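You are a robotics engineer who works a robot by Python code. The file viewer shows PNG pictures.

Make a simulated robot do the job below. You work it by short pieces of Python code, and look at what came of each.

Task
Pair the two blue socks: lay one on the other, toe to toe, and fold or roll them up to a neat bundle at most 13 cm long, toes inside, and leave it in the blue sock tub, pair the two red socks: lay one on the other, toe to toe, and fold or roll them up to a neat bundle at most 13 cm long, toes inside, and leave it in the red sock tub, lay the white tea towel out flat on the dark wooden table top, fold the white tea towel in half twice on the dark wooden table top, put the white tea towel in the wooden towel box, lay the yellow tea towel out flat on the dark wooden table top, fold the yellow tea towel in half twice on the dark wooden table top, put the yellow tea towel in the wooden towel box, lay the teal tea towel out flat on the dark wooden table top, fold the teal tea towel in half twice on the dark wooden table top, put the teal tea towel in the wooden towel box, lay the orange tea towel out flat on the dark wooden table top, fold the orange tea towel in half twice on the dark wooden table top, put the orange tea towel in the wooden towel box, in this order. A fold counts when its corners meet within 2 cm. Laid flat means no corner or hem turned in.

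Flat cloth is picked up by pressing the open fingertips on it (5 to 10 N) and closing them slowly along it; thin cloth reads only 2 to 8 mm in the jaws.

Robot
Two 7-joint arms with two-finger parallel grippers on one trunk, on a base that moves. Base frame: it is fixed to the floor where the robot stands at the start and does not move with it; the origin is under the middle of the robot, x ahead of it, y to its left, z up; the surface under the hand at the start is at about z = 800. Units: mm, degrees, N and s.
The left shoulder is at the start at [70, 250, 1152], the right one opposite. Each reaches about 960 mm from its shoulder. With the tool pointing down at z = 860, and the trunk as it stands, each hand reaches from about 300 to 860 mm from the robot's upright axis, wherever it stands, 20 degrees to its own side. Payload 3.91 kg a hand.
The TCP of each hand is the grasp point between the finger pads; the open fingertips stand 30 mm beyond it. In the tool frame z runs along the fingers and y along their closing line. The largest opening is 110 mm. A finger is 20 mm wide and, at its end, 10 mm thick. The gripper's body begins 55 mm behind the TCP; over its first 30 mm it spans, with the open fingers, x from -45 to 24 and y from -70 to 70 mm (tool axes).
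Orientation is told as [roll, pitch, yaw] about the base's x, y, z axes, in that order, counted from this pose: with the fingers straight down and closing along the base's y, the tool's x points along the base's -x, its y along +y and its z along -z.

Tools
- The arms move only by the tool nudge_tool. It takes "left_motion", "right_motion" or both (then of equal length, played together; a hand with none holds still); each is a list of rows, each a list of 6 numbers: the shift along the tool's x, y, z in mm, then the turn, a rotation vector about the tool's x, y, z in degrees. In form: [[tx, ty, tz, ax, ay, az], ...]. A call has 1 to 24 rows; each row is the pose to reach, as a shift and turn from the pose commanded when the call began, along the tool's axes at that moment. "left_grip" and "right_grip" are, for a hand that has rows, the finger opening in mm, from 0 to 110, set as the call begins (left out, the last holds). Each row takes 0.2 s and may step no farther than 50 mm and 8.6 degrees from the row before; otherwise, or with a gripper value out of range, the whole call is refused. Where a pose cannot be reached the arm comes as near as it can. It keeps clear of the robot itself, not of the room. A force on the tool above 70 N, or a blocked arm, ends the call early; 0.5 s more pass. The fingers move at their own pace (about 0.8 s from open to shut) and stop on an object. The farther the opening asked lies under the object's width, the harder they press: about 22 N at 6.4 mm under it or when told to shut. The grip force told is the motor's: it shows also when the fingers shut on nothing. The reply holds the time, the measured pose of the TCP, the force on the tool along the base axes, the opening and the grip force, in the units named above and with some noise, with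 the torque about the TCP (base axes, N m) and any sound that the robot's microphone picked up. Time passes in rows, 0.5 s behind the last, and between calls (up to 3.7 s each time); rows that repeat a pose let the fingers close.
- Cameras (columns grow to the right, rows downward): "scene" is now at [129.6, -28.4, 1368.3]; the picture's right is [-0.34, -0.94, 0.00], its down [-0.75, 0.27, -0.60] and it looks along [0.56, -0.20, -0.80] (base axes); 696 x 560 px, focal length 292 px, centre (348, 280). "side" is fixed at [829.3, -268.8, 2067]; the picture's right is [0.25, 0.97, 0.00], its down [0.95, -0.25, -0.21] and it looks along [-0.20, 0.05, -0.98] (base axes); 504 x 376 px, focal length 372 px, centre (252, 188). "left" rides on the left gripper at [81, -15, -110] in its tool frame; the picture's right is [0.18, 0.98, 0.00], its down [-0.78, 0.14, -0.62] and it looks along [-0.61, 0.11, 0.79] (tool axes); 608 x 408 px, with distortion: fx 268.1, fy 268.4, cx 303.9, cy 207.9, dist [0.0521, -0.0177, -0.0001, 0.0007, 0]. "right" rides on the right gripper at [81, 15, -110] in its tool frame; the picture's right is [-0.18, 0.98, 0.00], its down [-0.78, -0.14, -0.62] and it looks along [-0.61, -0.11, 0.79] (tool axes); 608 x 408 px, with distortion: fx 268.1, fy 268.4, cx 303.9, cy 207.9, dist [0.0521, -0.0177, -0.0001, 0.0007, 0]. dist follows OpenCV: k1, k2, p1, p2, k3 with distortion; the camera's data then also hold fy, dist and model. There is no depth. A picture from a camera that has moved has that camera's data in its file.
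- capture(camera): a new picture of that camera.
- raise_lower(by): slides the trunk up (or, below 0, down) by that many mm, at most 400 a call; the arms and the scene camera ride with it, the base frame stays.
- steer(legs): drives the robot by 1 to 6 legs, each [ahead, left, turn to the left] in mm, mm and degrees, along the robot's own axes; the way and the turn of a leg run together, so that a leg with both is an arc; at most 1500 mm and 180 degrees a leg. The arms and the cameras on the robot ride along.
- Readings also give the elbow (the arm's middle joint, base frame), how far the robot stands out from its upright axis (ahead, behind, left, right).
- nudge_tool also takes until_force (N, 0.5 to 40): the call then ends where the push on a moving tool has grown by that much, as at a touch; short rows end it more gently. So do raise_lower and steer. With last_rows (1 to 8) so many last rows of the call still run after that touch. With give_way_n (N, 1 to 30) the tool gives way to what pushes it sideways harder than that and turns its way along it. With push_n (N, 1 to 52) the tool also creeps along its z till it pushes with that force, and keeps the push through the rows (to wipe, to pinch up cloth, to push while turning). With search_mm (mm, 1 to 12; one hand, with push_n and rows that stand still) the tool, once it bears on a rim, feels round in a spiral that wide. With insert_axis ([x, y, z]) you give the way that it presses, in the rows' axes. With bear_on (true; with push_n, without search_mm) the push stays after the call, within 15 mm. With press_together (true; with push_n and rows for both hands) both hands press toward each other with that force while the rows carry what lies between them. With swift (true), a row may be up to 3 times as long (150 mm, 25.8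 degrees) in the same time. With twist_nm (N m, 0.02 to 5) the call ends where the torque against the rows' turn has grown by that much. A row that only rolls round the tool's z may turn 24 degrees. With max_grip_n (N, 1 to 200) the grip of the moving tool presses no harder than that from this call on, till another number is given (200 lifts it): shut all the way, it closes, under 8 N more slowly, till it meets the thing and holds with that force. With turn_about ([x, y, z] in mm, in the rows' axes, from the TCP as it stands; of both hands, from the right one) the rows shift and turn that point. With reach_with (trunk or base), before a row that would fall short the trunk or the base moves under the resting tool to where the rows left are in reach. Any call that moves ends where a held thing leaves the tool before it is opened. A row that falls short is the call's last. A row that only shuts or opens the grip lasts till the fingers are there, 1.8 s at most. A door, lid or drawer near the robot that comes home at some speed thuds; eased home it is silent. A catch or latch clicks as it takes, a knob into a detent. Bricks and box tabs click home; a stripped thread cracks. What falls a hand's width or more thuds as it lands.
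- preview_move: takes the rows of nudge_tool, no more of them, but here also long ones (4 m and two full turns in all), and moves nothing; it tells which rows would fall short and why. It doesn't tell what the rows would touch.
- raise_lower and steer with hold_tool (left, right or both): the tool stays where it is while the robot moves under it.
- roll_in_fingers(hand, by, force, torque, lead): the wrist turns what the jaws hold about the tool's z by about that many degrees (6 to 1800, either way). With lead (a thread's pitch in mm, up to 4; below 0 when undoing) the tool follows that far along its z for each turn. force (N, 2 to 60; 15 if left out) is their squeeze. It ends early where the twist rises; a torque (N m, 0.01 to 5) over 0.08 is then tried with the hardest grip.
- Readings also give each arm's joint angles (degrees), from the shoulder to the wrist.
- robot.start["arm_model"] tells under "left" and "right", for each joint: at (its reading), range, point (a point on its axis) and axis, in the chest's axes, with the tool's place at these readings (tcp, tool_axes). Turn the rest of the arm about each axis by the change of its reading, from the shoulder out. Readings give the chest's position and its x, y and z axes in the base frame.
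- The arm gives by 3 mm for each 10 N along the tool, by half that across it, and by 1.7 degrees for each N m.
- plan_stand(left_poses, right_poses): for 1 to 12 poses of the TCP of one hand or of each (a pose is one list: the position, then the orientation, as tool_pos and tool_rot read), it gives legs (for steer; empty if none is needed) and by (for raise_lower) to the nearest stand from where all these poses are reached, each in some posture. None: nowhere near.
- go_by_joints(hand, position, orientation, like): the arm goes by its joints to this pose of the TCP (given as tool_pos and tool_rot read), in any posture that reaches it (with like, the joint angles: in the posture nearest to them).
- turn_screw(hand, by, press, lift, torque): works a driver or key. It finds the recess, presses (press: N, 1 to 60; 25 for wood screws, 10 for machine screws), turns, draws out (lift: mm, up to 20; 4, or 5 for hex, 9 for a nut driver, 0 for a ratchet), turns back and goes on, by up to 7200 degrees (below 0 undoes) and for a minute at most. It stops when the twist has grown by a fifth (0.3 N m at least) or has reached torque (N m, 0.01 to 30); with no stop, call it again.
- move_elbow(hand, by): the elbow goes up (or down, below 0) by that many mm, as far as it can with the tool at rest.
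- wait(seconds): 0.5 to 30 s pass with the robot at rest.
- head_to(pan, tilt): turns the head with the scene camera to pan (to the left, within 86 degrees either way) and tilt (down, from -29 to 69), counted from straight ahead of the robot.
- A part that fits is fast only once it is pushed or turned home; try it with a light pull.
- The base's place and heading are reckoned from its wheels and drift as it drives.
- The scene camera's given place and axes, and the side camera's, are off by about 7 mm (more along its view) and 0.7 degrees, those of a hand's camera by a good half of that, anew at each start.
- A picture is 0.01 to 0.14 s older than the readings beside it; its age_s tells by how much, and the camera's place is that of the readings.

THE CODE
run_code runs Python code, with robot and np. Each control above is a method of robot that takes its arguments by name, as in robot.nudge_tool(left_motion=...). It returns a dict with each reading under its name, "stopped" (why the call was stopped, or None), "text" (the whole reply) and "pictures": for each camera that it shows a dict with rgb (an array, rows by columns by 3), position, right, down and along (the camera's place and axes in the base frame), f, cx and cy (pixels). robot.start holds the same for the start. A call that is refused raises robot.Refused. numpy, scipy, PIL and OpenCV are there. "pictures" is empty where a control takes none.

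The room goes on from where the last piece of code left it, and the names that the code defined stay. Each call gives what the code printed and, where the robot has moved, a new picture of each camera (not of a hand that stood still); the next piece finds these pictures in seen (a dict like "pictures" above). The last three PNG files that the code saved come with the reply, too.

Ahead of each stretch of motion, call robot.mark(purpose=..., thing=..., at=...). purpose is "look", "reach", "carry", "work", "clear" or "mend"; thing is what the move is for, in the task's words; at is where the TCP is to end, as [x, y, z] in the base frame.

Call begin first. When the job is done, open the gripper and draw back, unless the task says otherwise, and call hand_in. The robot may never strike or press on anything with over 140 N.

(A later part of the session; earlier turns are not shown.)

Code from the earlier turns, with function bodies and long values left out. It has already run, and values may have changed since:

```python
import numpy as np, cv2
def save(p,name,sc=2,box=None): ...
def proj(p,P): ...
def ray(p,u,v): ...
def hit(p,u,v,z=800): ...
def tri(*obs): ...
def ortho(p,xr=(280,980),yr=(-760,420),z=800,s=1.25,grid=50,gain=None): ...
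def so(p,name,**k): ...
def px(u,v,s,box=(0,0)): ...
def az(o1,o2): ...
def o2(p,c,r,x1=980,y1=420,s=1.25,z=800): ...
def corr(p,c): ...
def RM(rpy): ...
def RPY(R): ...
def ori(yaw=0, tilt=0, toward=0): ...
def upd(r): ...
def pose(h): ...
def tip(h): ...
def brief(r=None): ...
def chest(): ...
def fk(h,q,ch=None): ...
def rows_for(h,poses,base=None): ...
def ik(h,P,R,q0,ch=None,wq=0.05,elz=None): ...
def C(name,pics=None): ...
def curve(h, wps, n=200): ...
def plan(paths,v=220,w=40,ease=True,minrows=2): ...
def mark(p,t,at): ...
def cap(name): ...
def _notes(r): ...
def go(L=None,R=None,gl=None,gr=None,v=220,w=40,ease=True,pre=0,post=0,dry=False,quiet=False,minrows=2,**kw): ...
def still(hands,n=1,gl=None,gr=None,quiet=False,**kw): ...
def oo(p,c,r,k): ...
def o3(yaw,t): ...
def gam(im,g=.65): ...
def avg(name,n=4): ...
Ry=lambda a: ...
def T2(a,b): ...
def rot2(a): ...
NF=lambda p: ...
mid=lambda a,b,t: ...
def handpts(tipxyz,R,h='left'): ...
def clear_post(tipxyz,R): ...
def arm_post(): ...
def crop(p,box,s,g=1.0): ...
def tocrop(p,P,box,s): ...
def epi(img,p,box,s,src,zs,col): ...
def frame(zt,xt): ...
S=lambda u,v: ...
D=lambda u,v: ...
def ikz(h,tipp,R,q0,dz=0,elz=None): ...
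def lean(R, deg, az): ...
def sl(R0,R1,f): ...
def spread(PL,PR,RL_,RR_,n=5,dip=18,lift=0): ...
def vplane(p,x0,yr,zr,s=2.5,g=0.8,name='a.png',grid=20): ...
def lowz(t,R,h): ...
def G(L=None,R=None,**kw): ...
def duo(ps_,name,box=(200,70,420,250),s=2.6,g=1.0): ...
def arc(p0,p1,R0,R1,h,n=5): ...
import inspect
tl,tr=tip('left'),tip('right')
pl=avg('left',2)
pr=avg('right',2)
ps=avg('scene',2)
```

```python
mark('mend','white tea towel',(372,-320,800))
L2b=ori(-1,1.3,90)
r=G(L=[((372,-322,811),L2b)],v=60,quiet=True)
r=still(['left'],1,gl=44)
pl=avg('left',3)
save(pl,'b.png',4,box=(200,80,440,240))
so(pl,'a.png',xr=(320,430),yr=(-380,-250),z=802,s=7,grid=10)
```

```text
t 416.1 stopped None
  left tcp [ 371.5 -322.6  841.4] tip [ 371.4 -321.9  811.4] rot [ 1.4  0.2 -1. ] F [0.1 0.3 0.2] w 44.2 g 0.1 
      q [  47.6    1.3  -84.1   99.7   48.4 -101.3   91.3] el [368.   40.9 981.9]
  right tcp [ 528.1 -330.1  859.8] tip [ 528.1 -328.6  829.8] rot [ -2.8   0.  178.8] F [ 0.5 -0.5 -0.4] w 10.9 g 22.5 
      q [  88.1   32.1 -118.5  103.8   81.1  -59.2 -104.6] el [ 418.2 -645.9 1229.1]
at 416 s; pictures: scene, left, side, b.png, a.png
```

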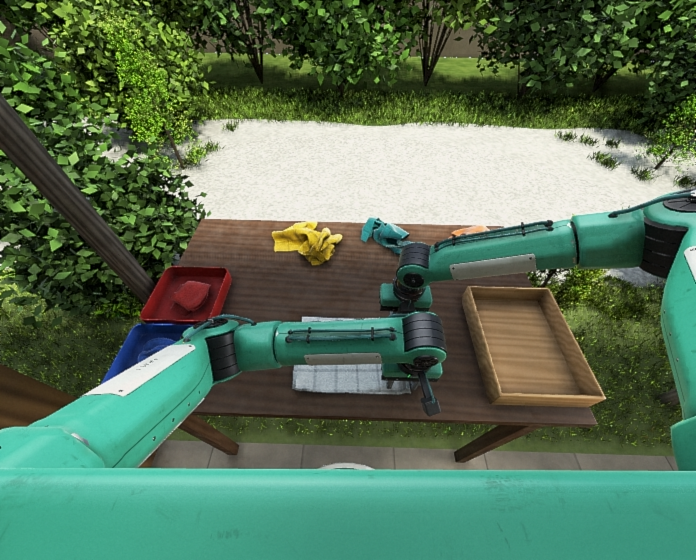

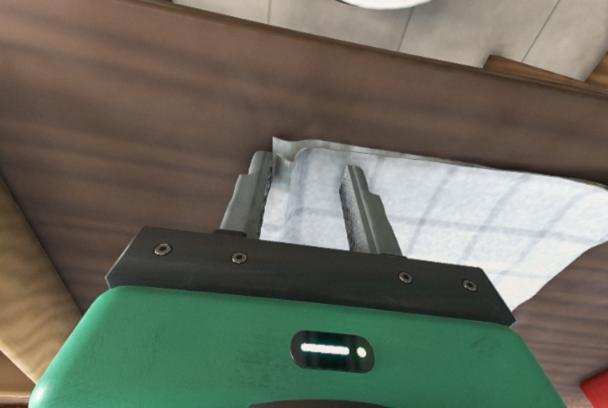

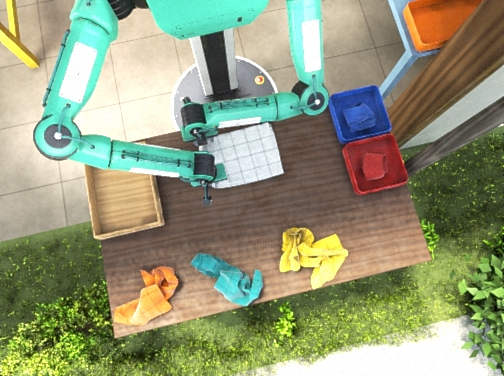

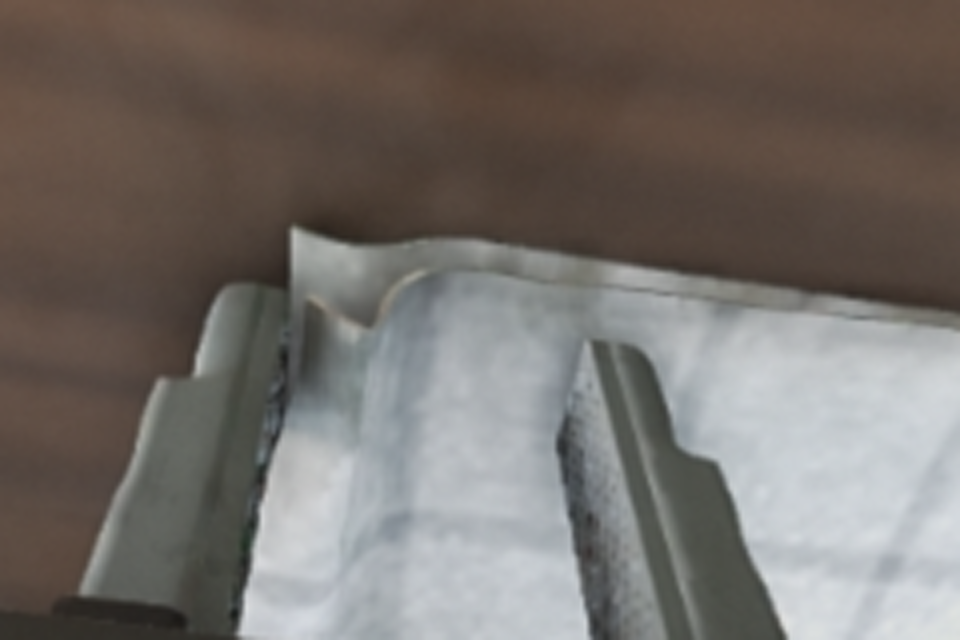

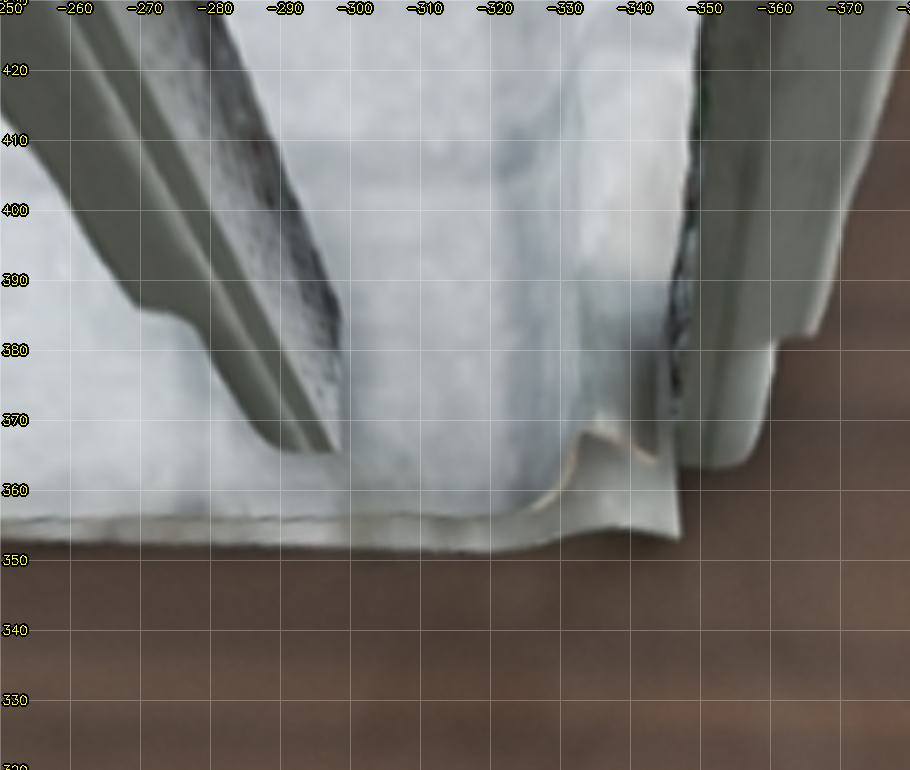

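```python
L2b=ori(-1,0.8,90)
r=G(L=[((370,-316,816),L2b)],v=50,quiet=True)
r=go(L=[((370,-316,797),L2b)],v=30,ease=False,until_force=2.5,quiet=True)
r=still(['left'],3,push_n=8)
pl0=avg('left',2)
r=still(['left'],6,gl=0,push_n=8)
pl=avg('left',3)
duo([pl0,pl],'b.png')
```

```text
NOTE ["stopped in row 4 (left hand): the force on the tool changed by as much as was asked; the commanded pose now lies on the row's line, as far along as the tool got"]
t 419.1 stopped None
  left tcp [ 369.8 -317.   829.6] tip [ 369.9 -316.6  799.6] rot [ 0.8 -0.1 -1.4] F [-0.4  0.   7.7] w 44.2 g 0.1 
      q [ 46.7   2.6 -84.7 100.   47.1 -99.7  90.4] el [363.1  49.  977.1]
  right tcp [ 528.  -330.1  859.8] tip [ 528.  -328.6  829.8] rot [ -2.8   0.  178.8] F [ 0.4 -0.3 -0.5] w 10.9 g 22.2 
      q [  88.1   32.  -118.5  103.7   81.1  -59.2 -104.6] el [ 418.2 -645.9 1229.1]
t 421.5 stopped None
  left tcp [ 370.5 -316.5  829.9] tip [ 370.5 -316.2  799.9] rot [ 0.6  0.  -1.4] F [-0.1  0.5  7.4] w 3.6 g 21.7 
      q [ 46.7   2.6 -84.5 100.   47.2 -99.6  90.3] el [362.9  50.1 976.9]
  right tcp [ 528.  -330.1  859.8] tip [ 528.  -328.6  829.8] rot [ -2.8   0.  178.8] F [ 0.5 -0.3 -0.7] w 10.9 g 22.1 
      q [  88.1   32.  -118.5  103.7   81.2  -59.2 -104.6] el [ 418.2 -645.9 1229.1]
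at 422 s; pictures: scene, left, side, b.png
```

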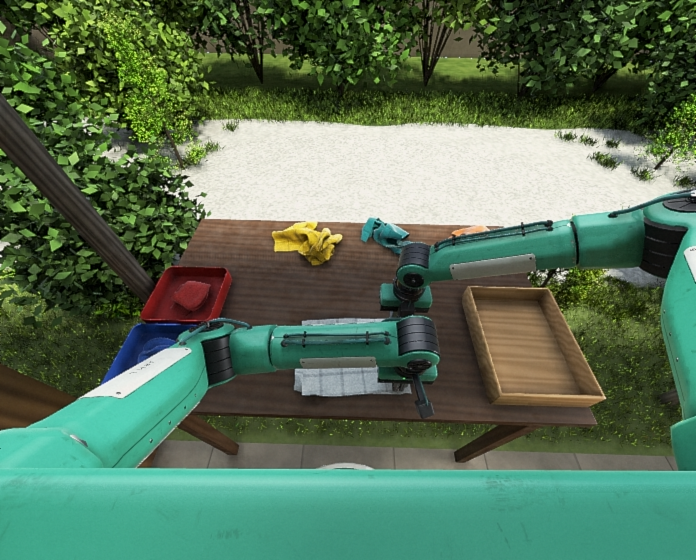

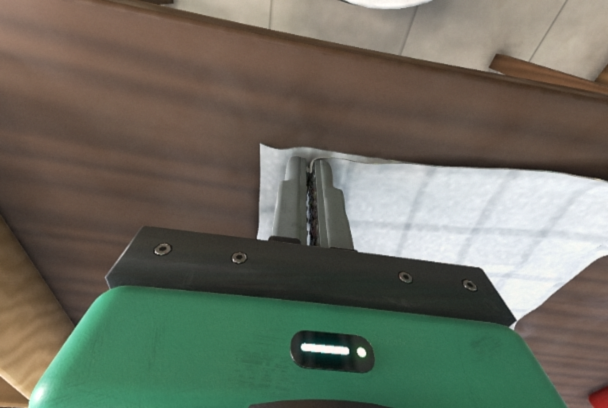

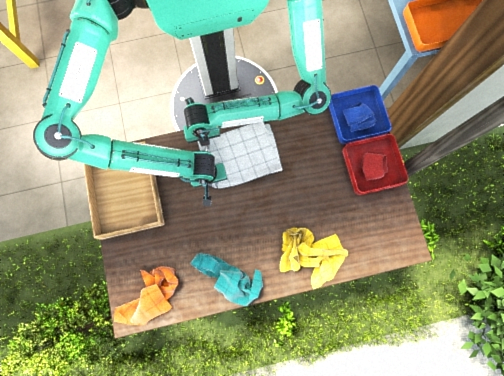

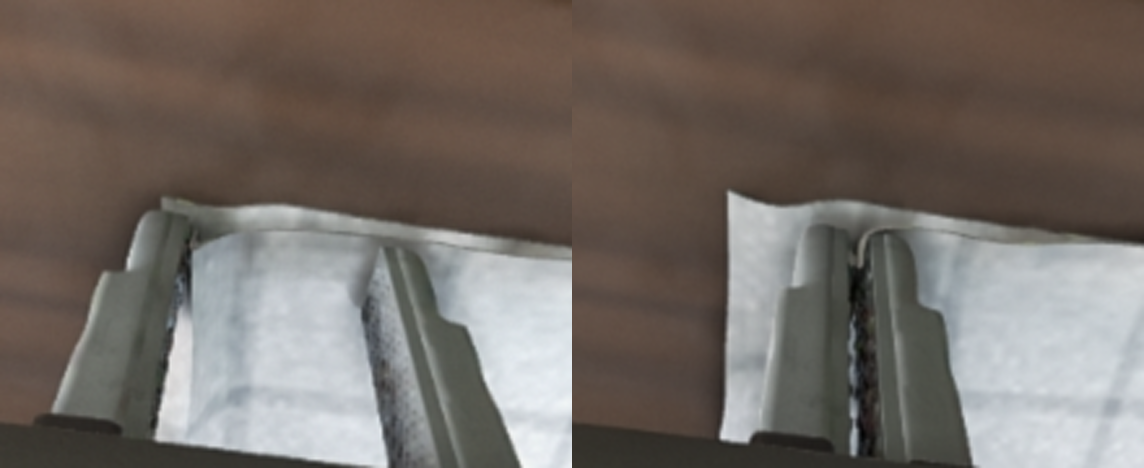

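```python
ps=avg('scene',3); pr=avg('right',3); pd=avg('side',4)
so(pl,'a.png',xr=(320,600),yr=(-380,-40),z=802,s=2.8,grid=20)
so(ps,'b.png',xr=(320,600),yr=(-380,-40),z=802,s=2.8,grid=20)
so(pr,'c.png',xr=(320,600),yr=(-380,-40),z=807,s=2.8,grid=20)
```

```text
at 422 s; pictures: a.png, b.png, c.png
```

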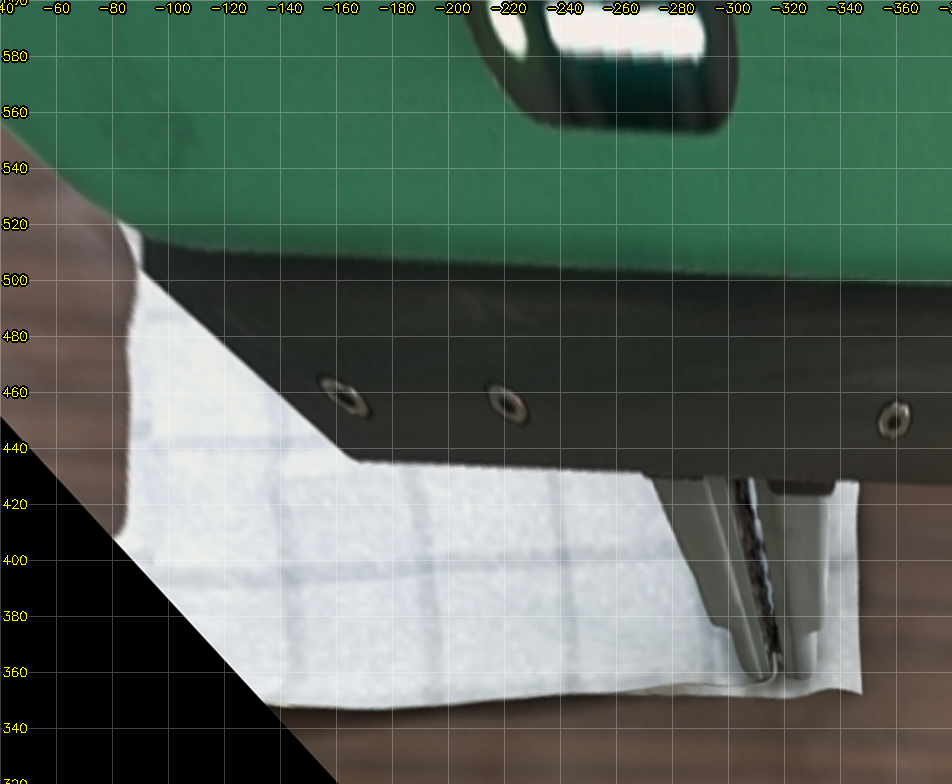

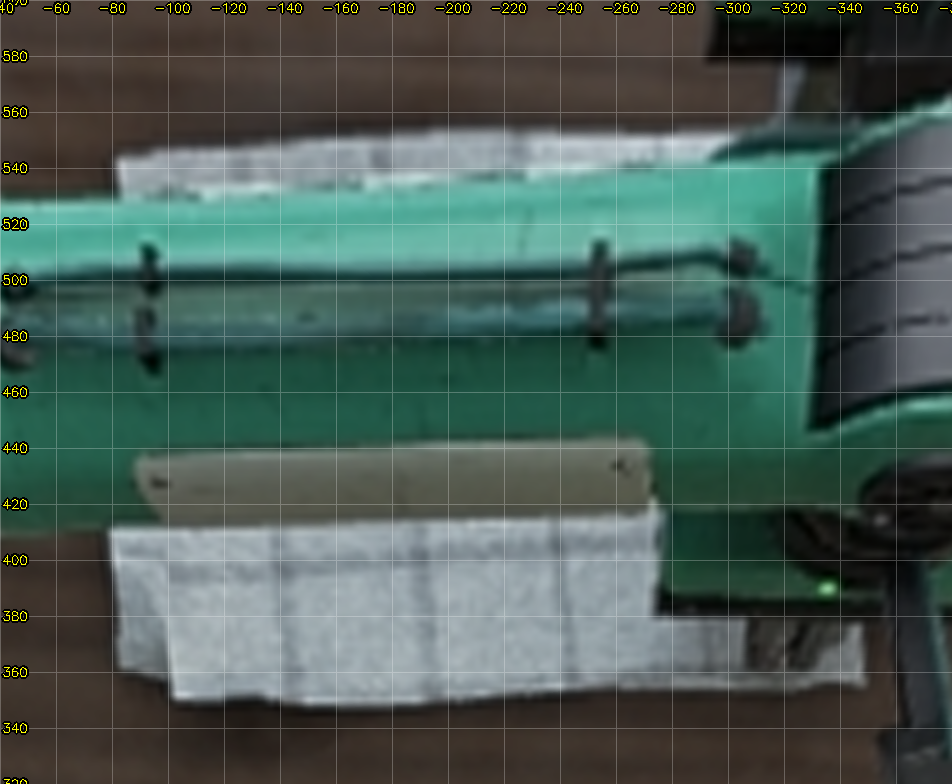

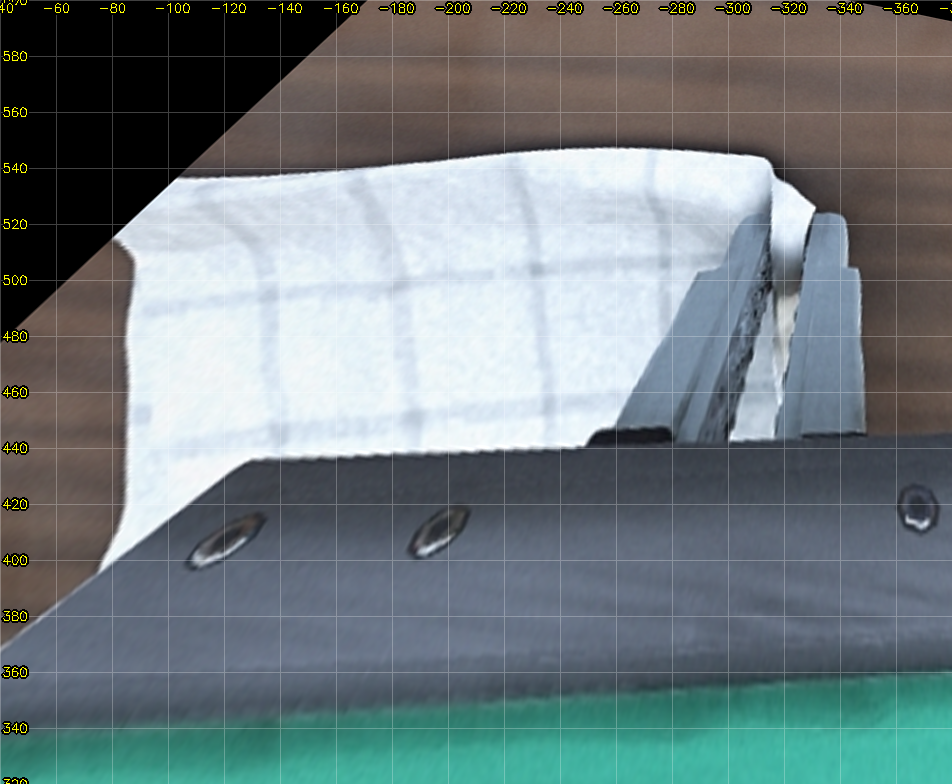

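```python
r=still(['left'],4,gl=52,push_n=6)
pl=avg('left',3); ps=avg('scene',3)
save(pl,'c.png',4,box=(200,80,440,240))
so(pl,'a.png',xr=(320,430),yr=(-380,-250),z=802,s=7,grid=10)
so(ps,'b.png',xr=(320,600),yr=(-380,-40),z=802,s=2.8,grid=20)
```

```text
t 423.0 stopped None
  left tcp [ 370.4 -316.9  829.8] tip [ 370.4 -316.5  799.8] rot [ 0.8  0.1 -1.4] F [-0.1 -2.   5.1] w 52.0 g 0.0 
      q [ 46.7   2.6 -84.5  99.9  47.3 -99.7  90.3] el [363.   49.1 976.9]
  right tcp [ 528.  -330.1  859.8] tip [ 528.  -328.6  829.8] rot [ -2.8   0.  178.8] F [ 0.  -0.2 -0.3] w 10.9 g 22.1 
      q [  88.1   32.  -118.5  103.8   81.2  -59.2 -104.6] el [ 418.2 -645.9 1229.1]
at 423 s; pictures: scene, left, side, c.png, a.png, b.png
```

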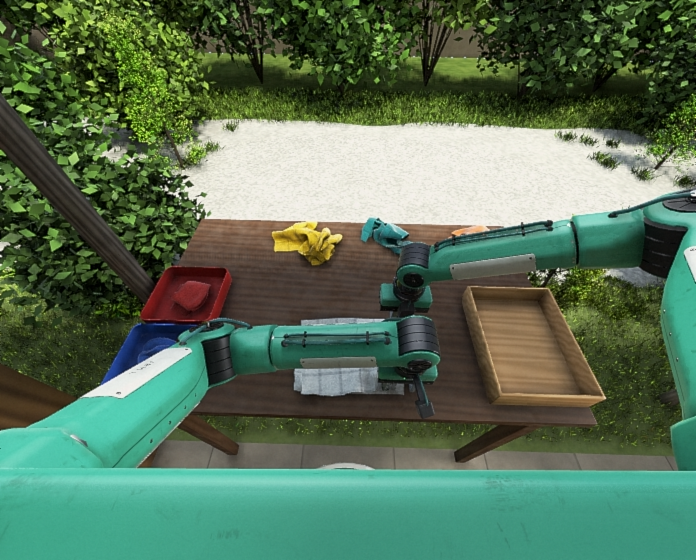

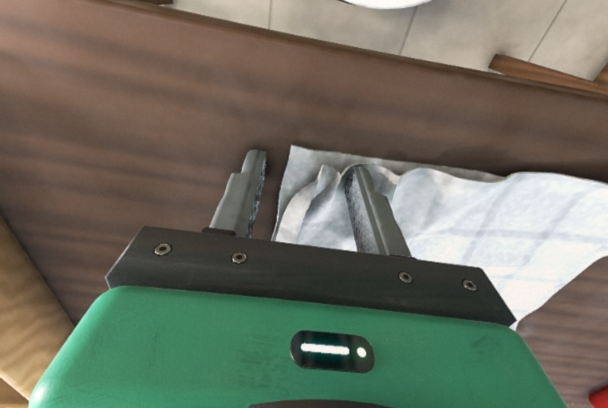

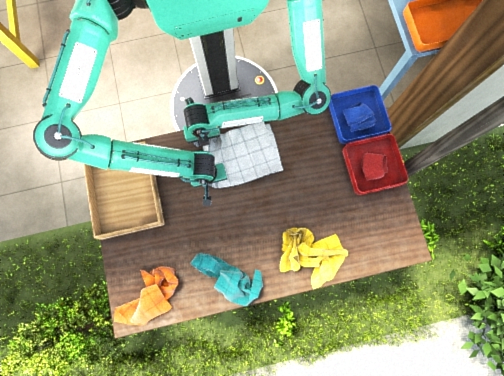

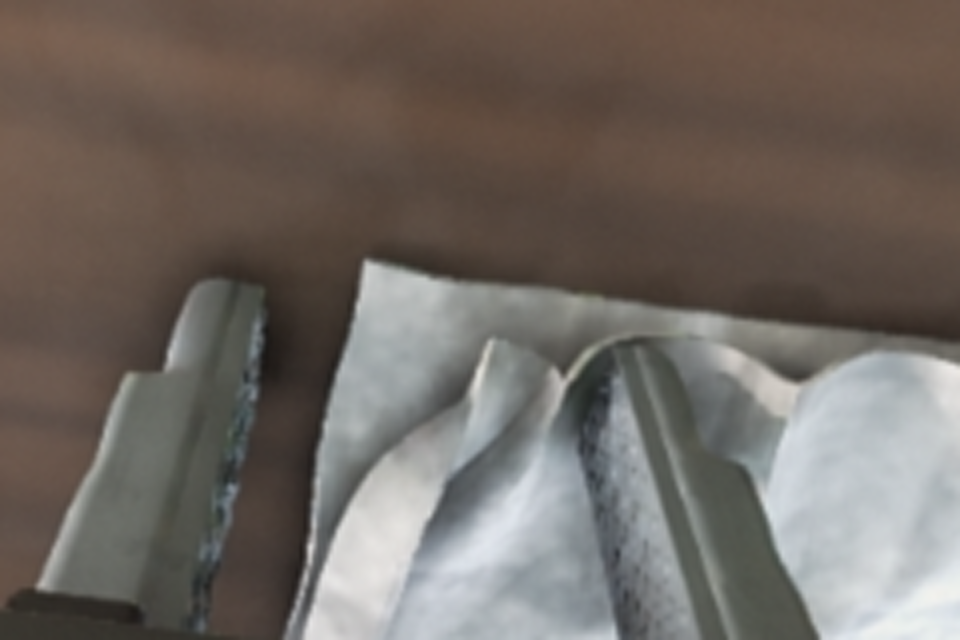

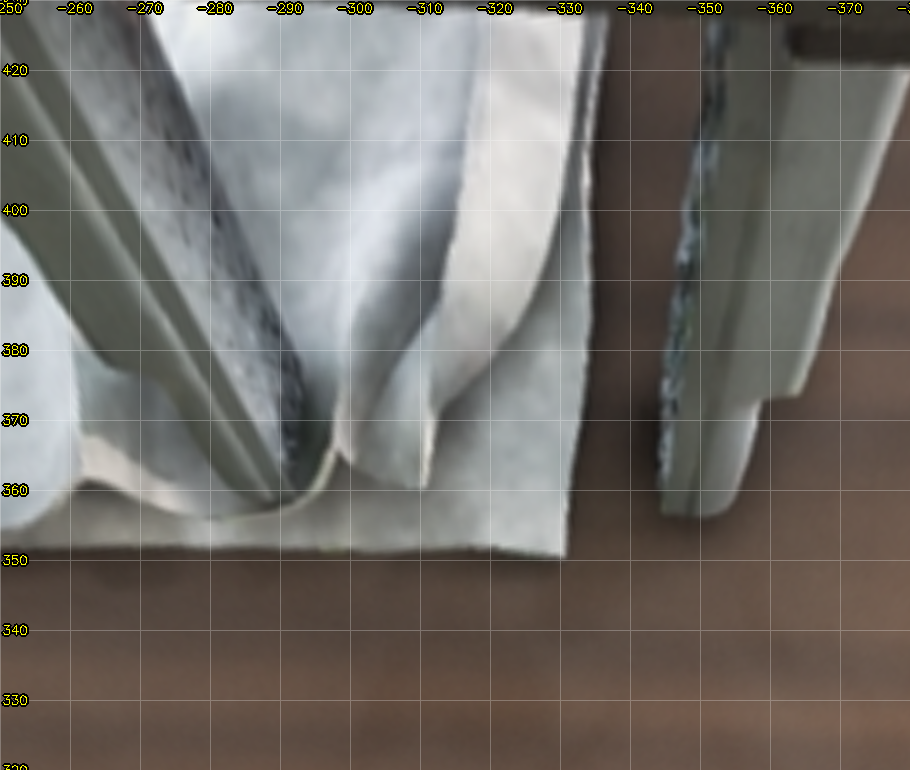

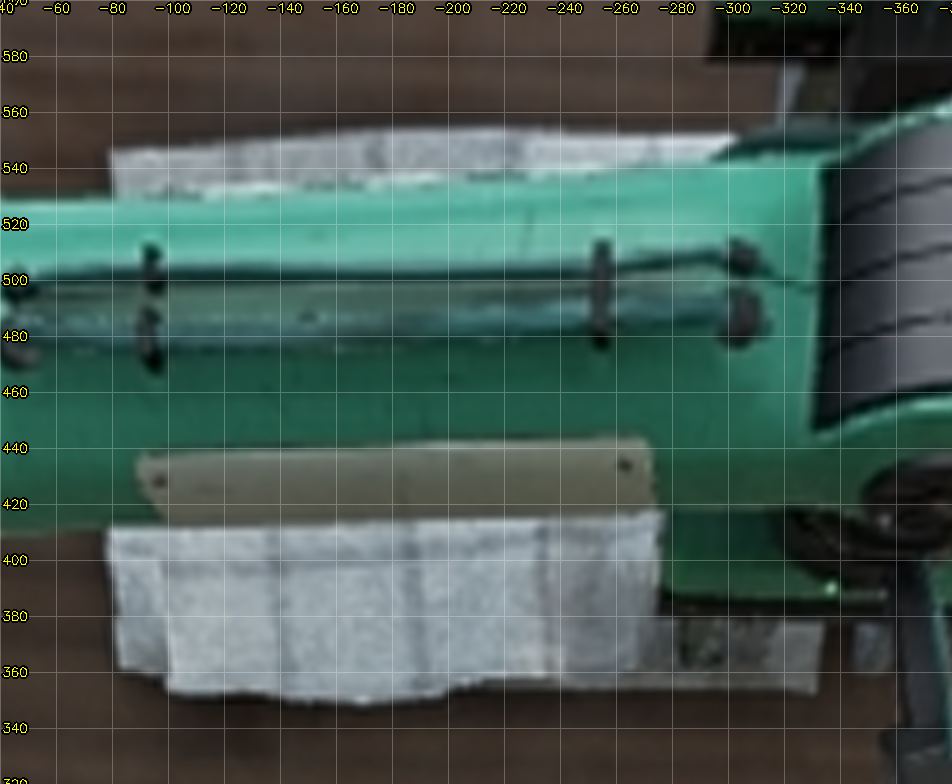

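```python
mark('mend','white tea towel',(370,-392,804))
r=G(L=[((369,-319,804),L2b),((368,-345,803.8),L2b),((368,-388,803.8),L2b),((368,-392,835),L2b)],v=70)
pl=avg('left',3); ps=avg('scene',3)
save(pl,'c.png',3,box=(260,60,608,260))
so(pl,'a.png',xr=(320,450),yr=(-400,-200),z=802,s=5,grid=10)
so(ps,'b.png',xr=(320,600),yr=(-380,-40),z=802,s=2.8,grid=20)
```

```text
t 425.2 stopped None
  left tcp [ 367.9 -392.   862.9] tip [ 367.9 -391.6  832.9] rot [ 0.7  0.1 -0.9] F [0.1 0.5 0.3] w 52.5 g 0.1 
      q [  48.6   -8.6  -83.    91.2   48.3 -102.3   91.8] el [366.9 -28.  993.1]
  right tcp [ 528.1 -330.2  859.8] tip [ 528.1 -328.7  829.8] rot [ -2.8   0.  178.8] F [ 0.1 -0.3 -0.5] w 10.9 g 21.7 
      q [  88.1   32.  -118.5  103.8   81.1  -59.2 -104.6] el [ 418.1 -645.9 1229.9]
at 425 s; pictures: scene, left, side, c.png, a.png, b.png
```

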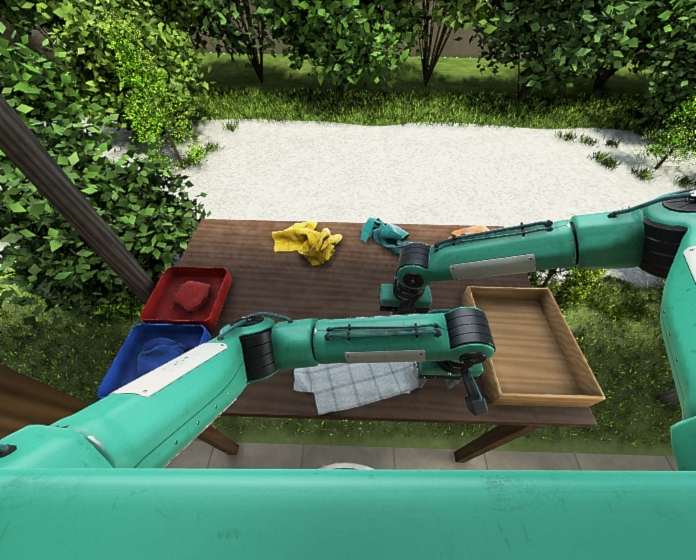

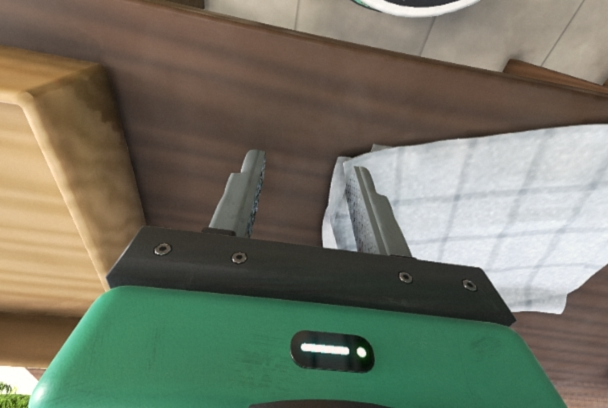

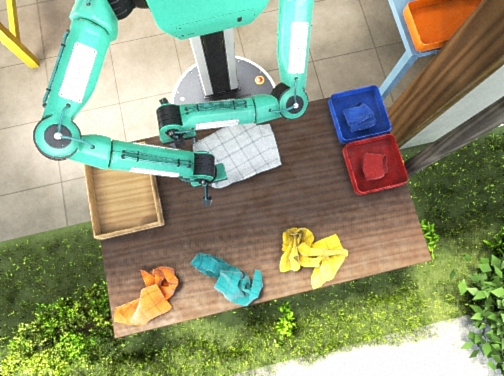

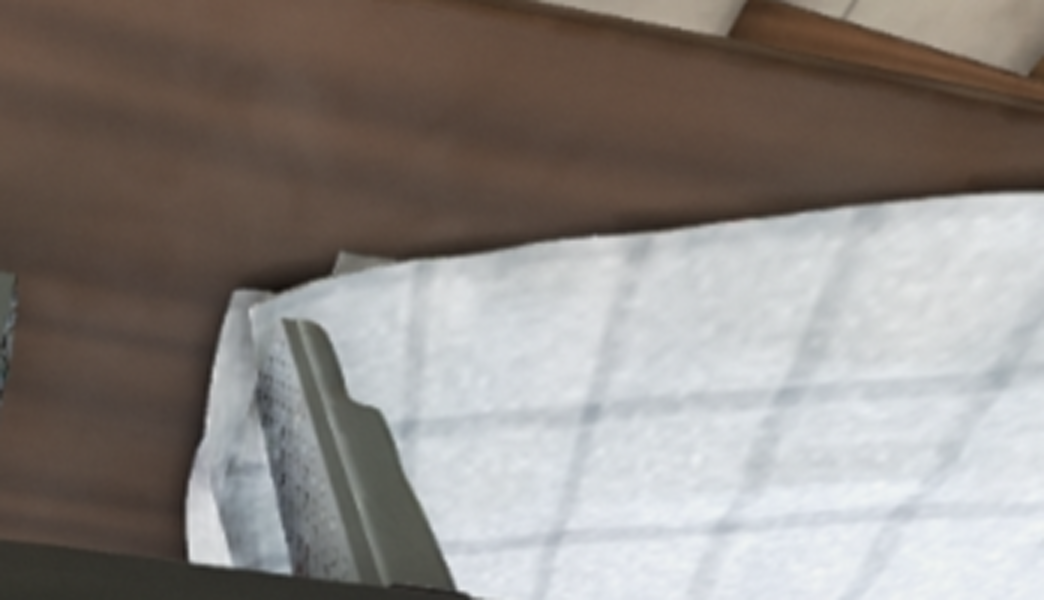

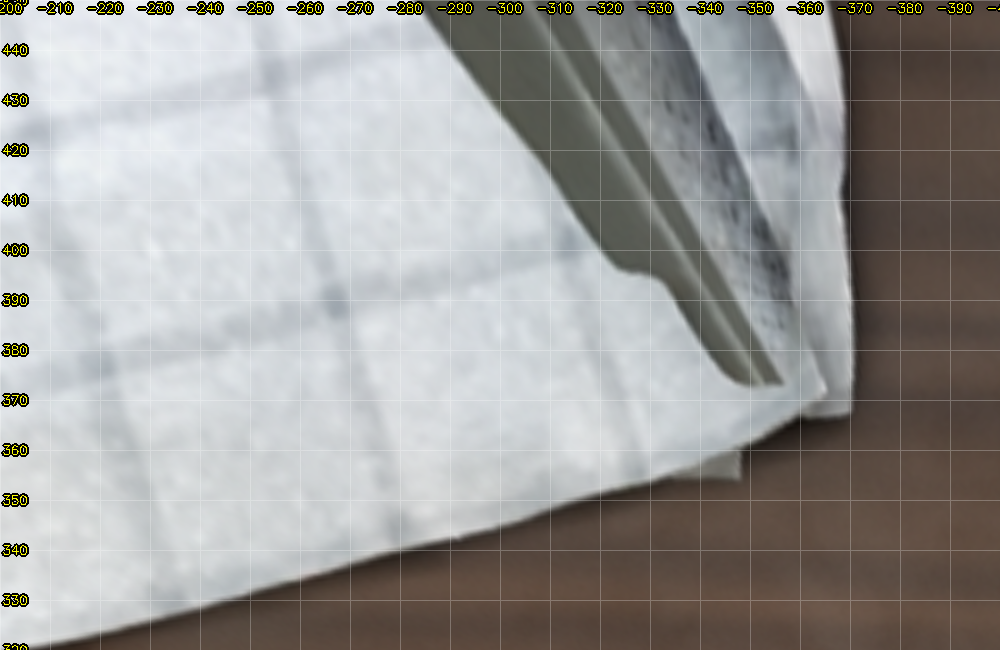

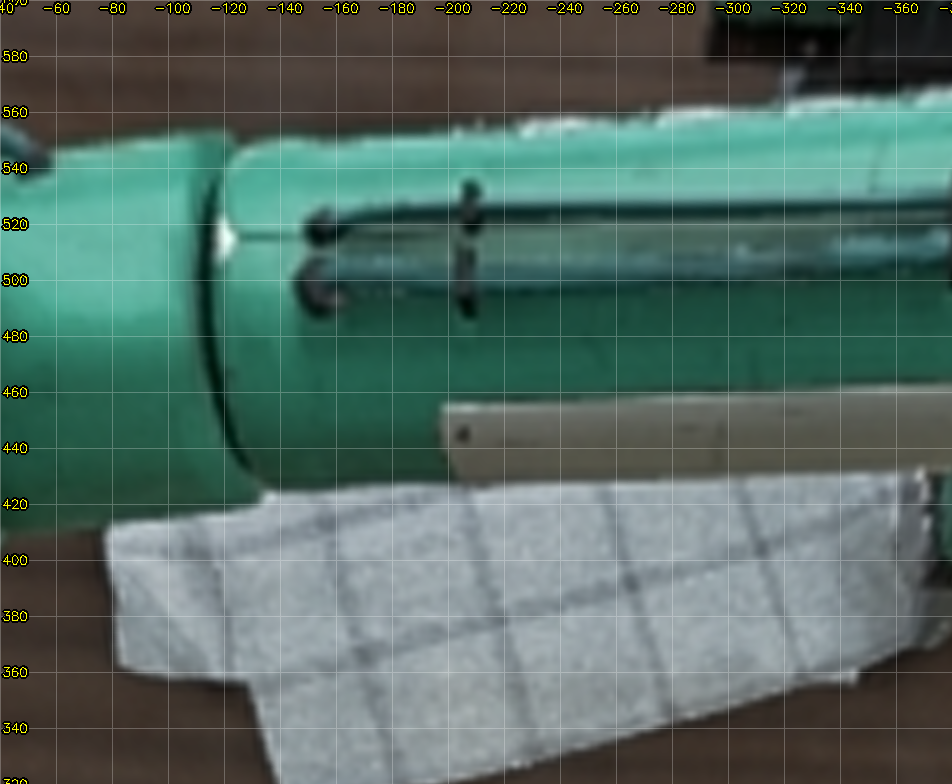

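```python
pl=avg('left',6); ps=avg('scene',5); pd=avg('side',6)
save(gam(pl['rgb'],1.6),'a.png',9,box=(310,130,410,255))
save(gam(ps['rgb'],1.2),'b.png',7,box=(285,345,445,430))
so(pd,'c.png',xr=(270,600),yr=(-420,-40),z=802,s=2.6,grid=20,gain=1.5)
print(pl['position'], ps['position'])
```

```text
[ 282.6 -410.9  977.6] [ 134.5 -201.2 1471.8]
at 425 s; pictures: a.png, b.png, c.png
```

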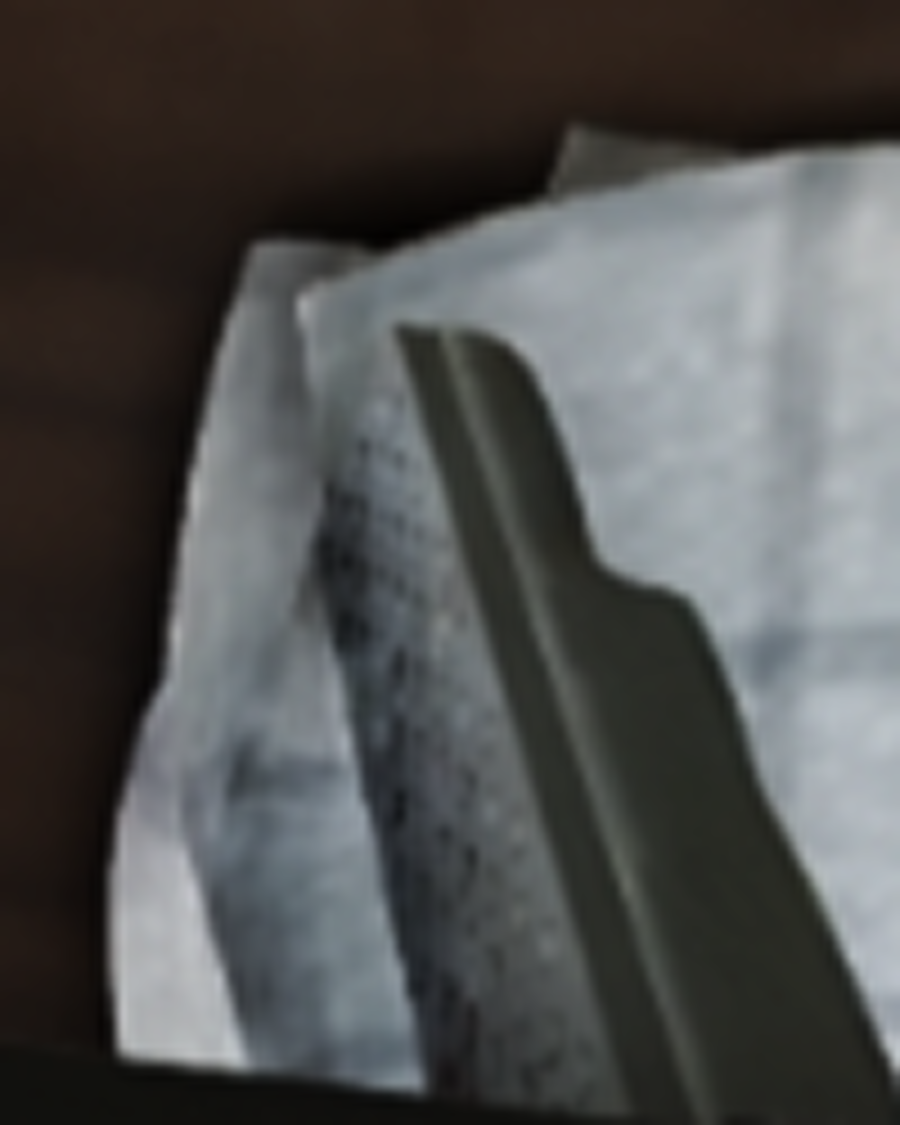

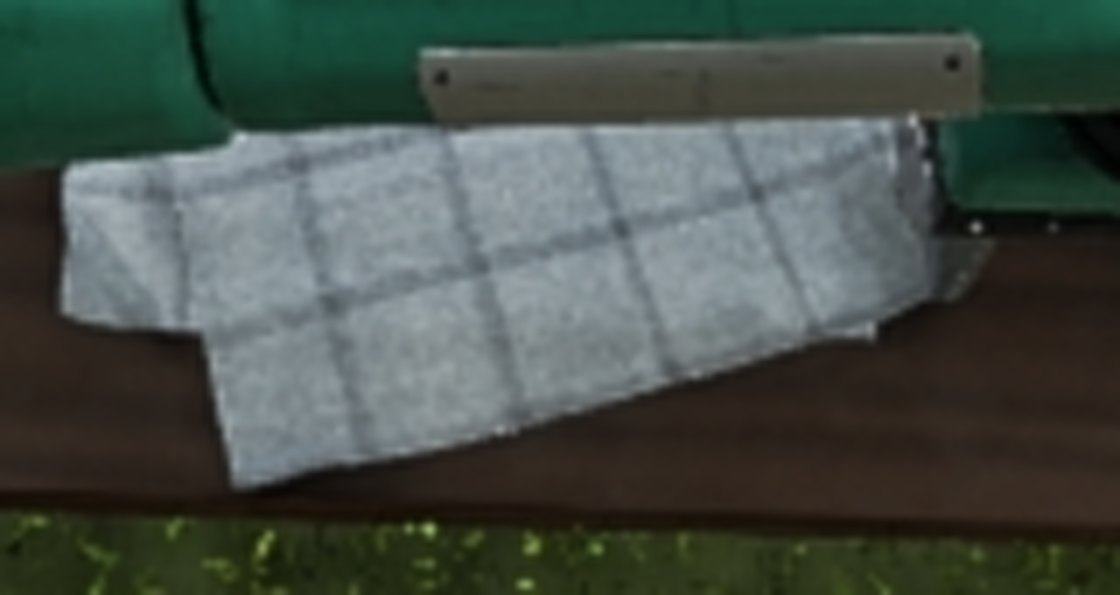

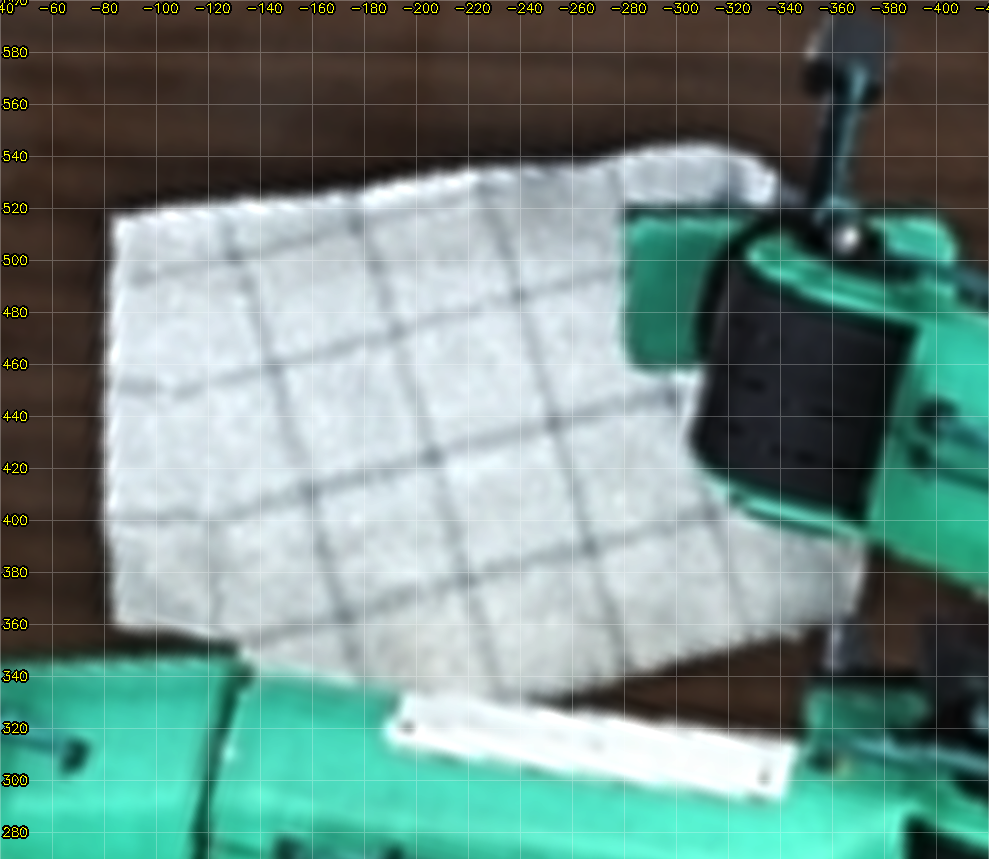

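```python
c=hit(ps,285+235/7,345+490/7,803); print(c)
u=np.array([0.24,-0.97,0]); v_=np.array([0.97,0.24,0])
pL=c+14.5*u+16*v_; pL[2]=826
La=ori(14,1.5,-76); Ra=ori(190,5,100)
mark('mend','white tea towel',pL)
r=G(L=[((362,-330,856),L2b),((345,-220,856),sl(L2b,La,.7)),(pL+[0,0,14],La),(pL,La)],
    R=[((528,-330,850),None),((520,-340,868),None),((440,-362,862),sl(pose('right')[1],Ra,.7)),((386,-366,842),Ra)],gl=35,gr=44,v=170)
pl=avg('left',3); pr=avg('right',4)
so(pl,'a.png',xr=(280,400),yr=(-220,-60),z=802,s=6,grid=10)
so(pr,'b.png',xr=(330,470),yr=(-420,-270),z=807,s=6,grid=10,gain=1.3)
save(gam(pr['rgb'],1.3),'c.png',5,box=(200,110,400,270))
```

```text
[ 307.9 -143.5  803. ]
t 427.8 stopped None
  left tcp [ 326.8 -152.8  856. ] tip [ 327.1 -153.5  826. ] rot [-1.4 -0.3 14.1] F [0.  0.4 0.4] w 35.4 g 0.1 
      q [ 47.2  27.6 -86.1 127.2  48.8 -97.6 109. ] el [ 338.9  218.9 1003. ]
  right tcp [ 386.5 -368.3  872.2] tip [ 386.1 -365.8  842.3] rot [  -4.8    0.  -170.2] F [ 0.8 -0.2 -0.4] w 43.7 g 0.1 
      q [  89.    43.7 -124.   128.5   66.8  -59.3  -99.6] el [ 371. -713. 1233.]
at 428 s; pictures: scene, right, left, side, a.png, b.png, c.png
```

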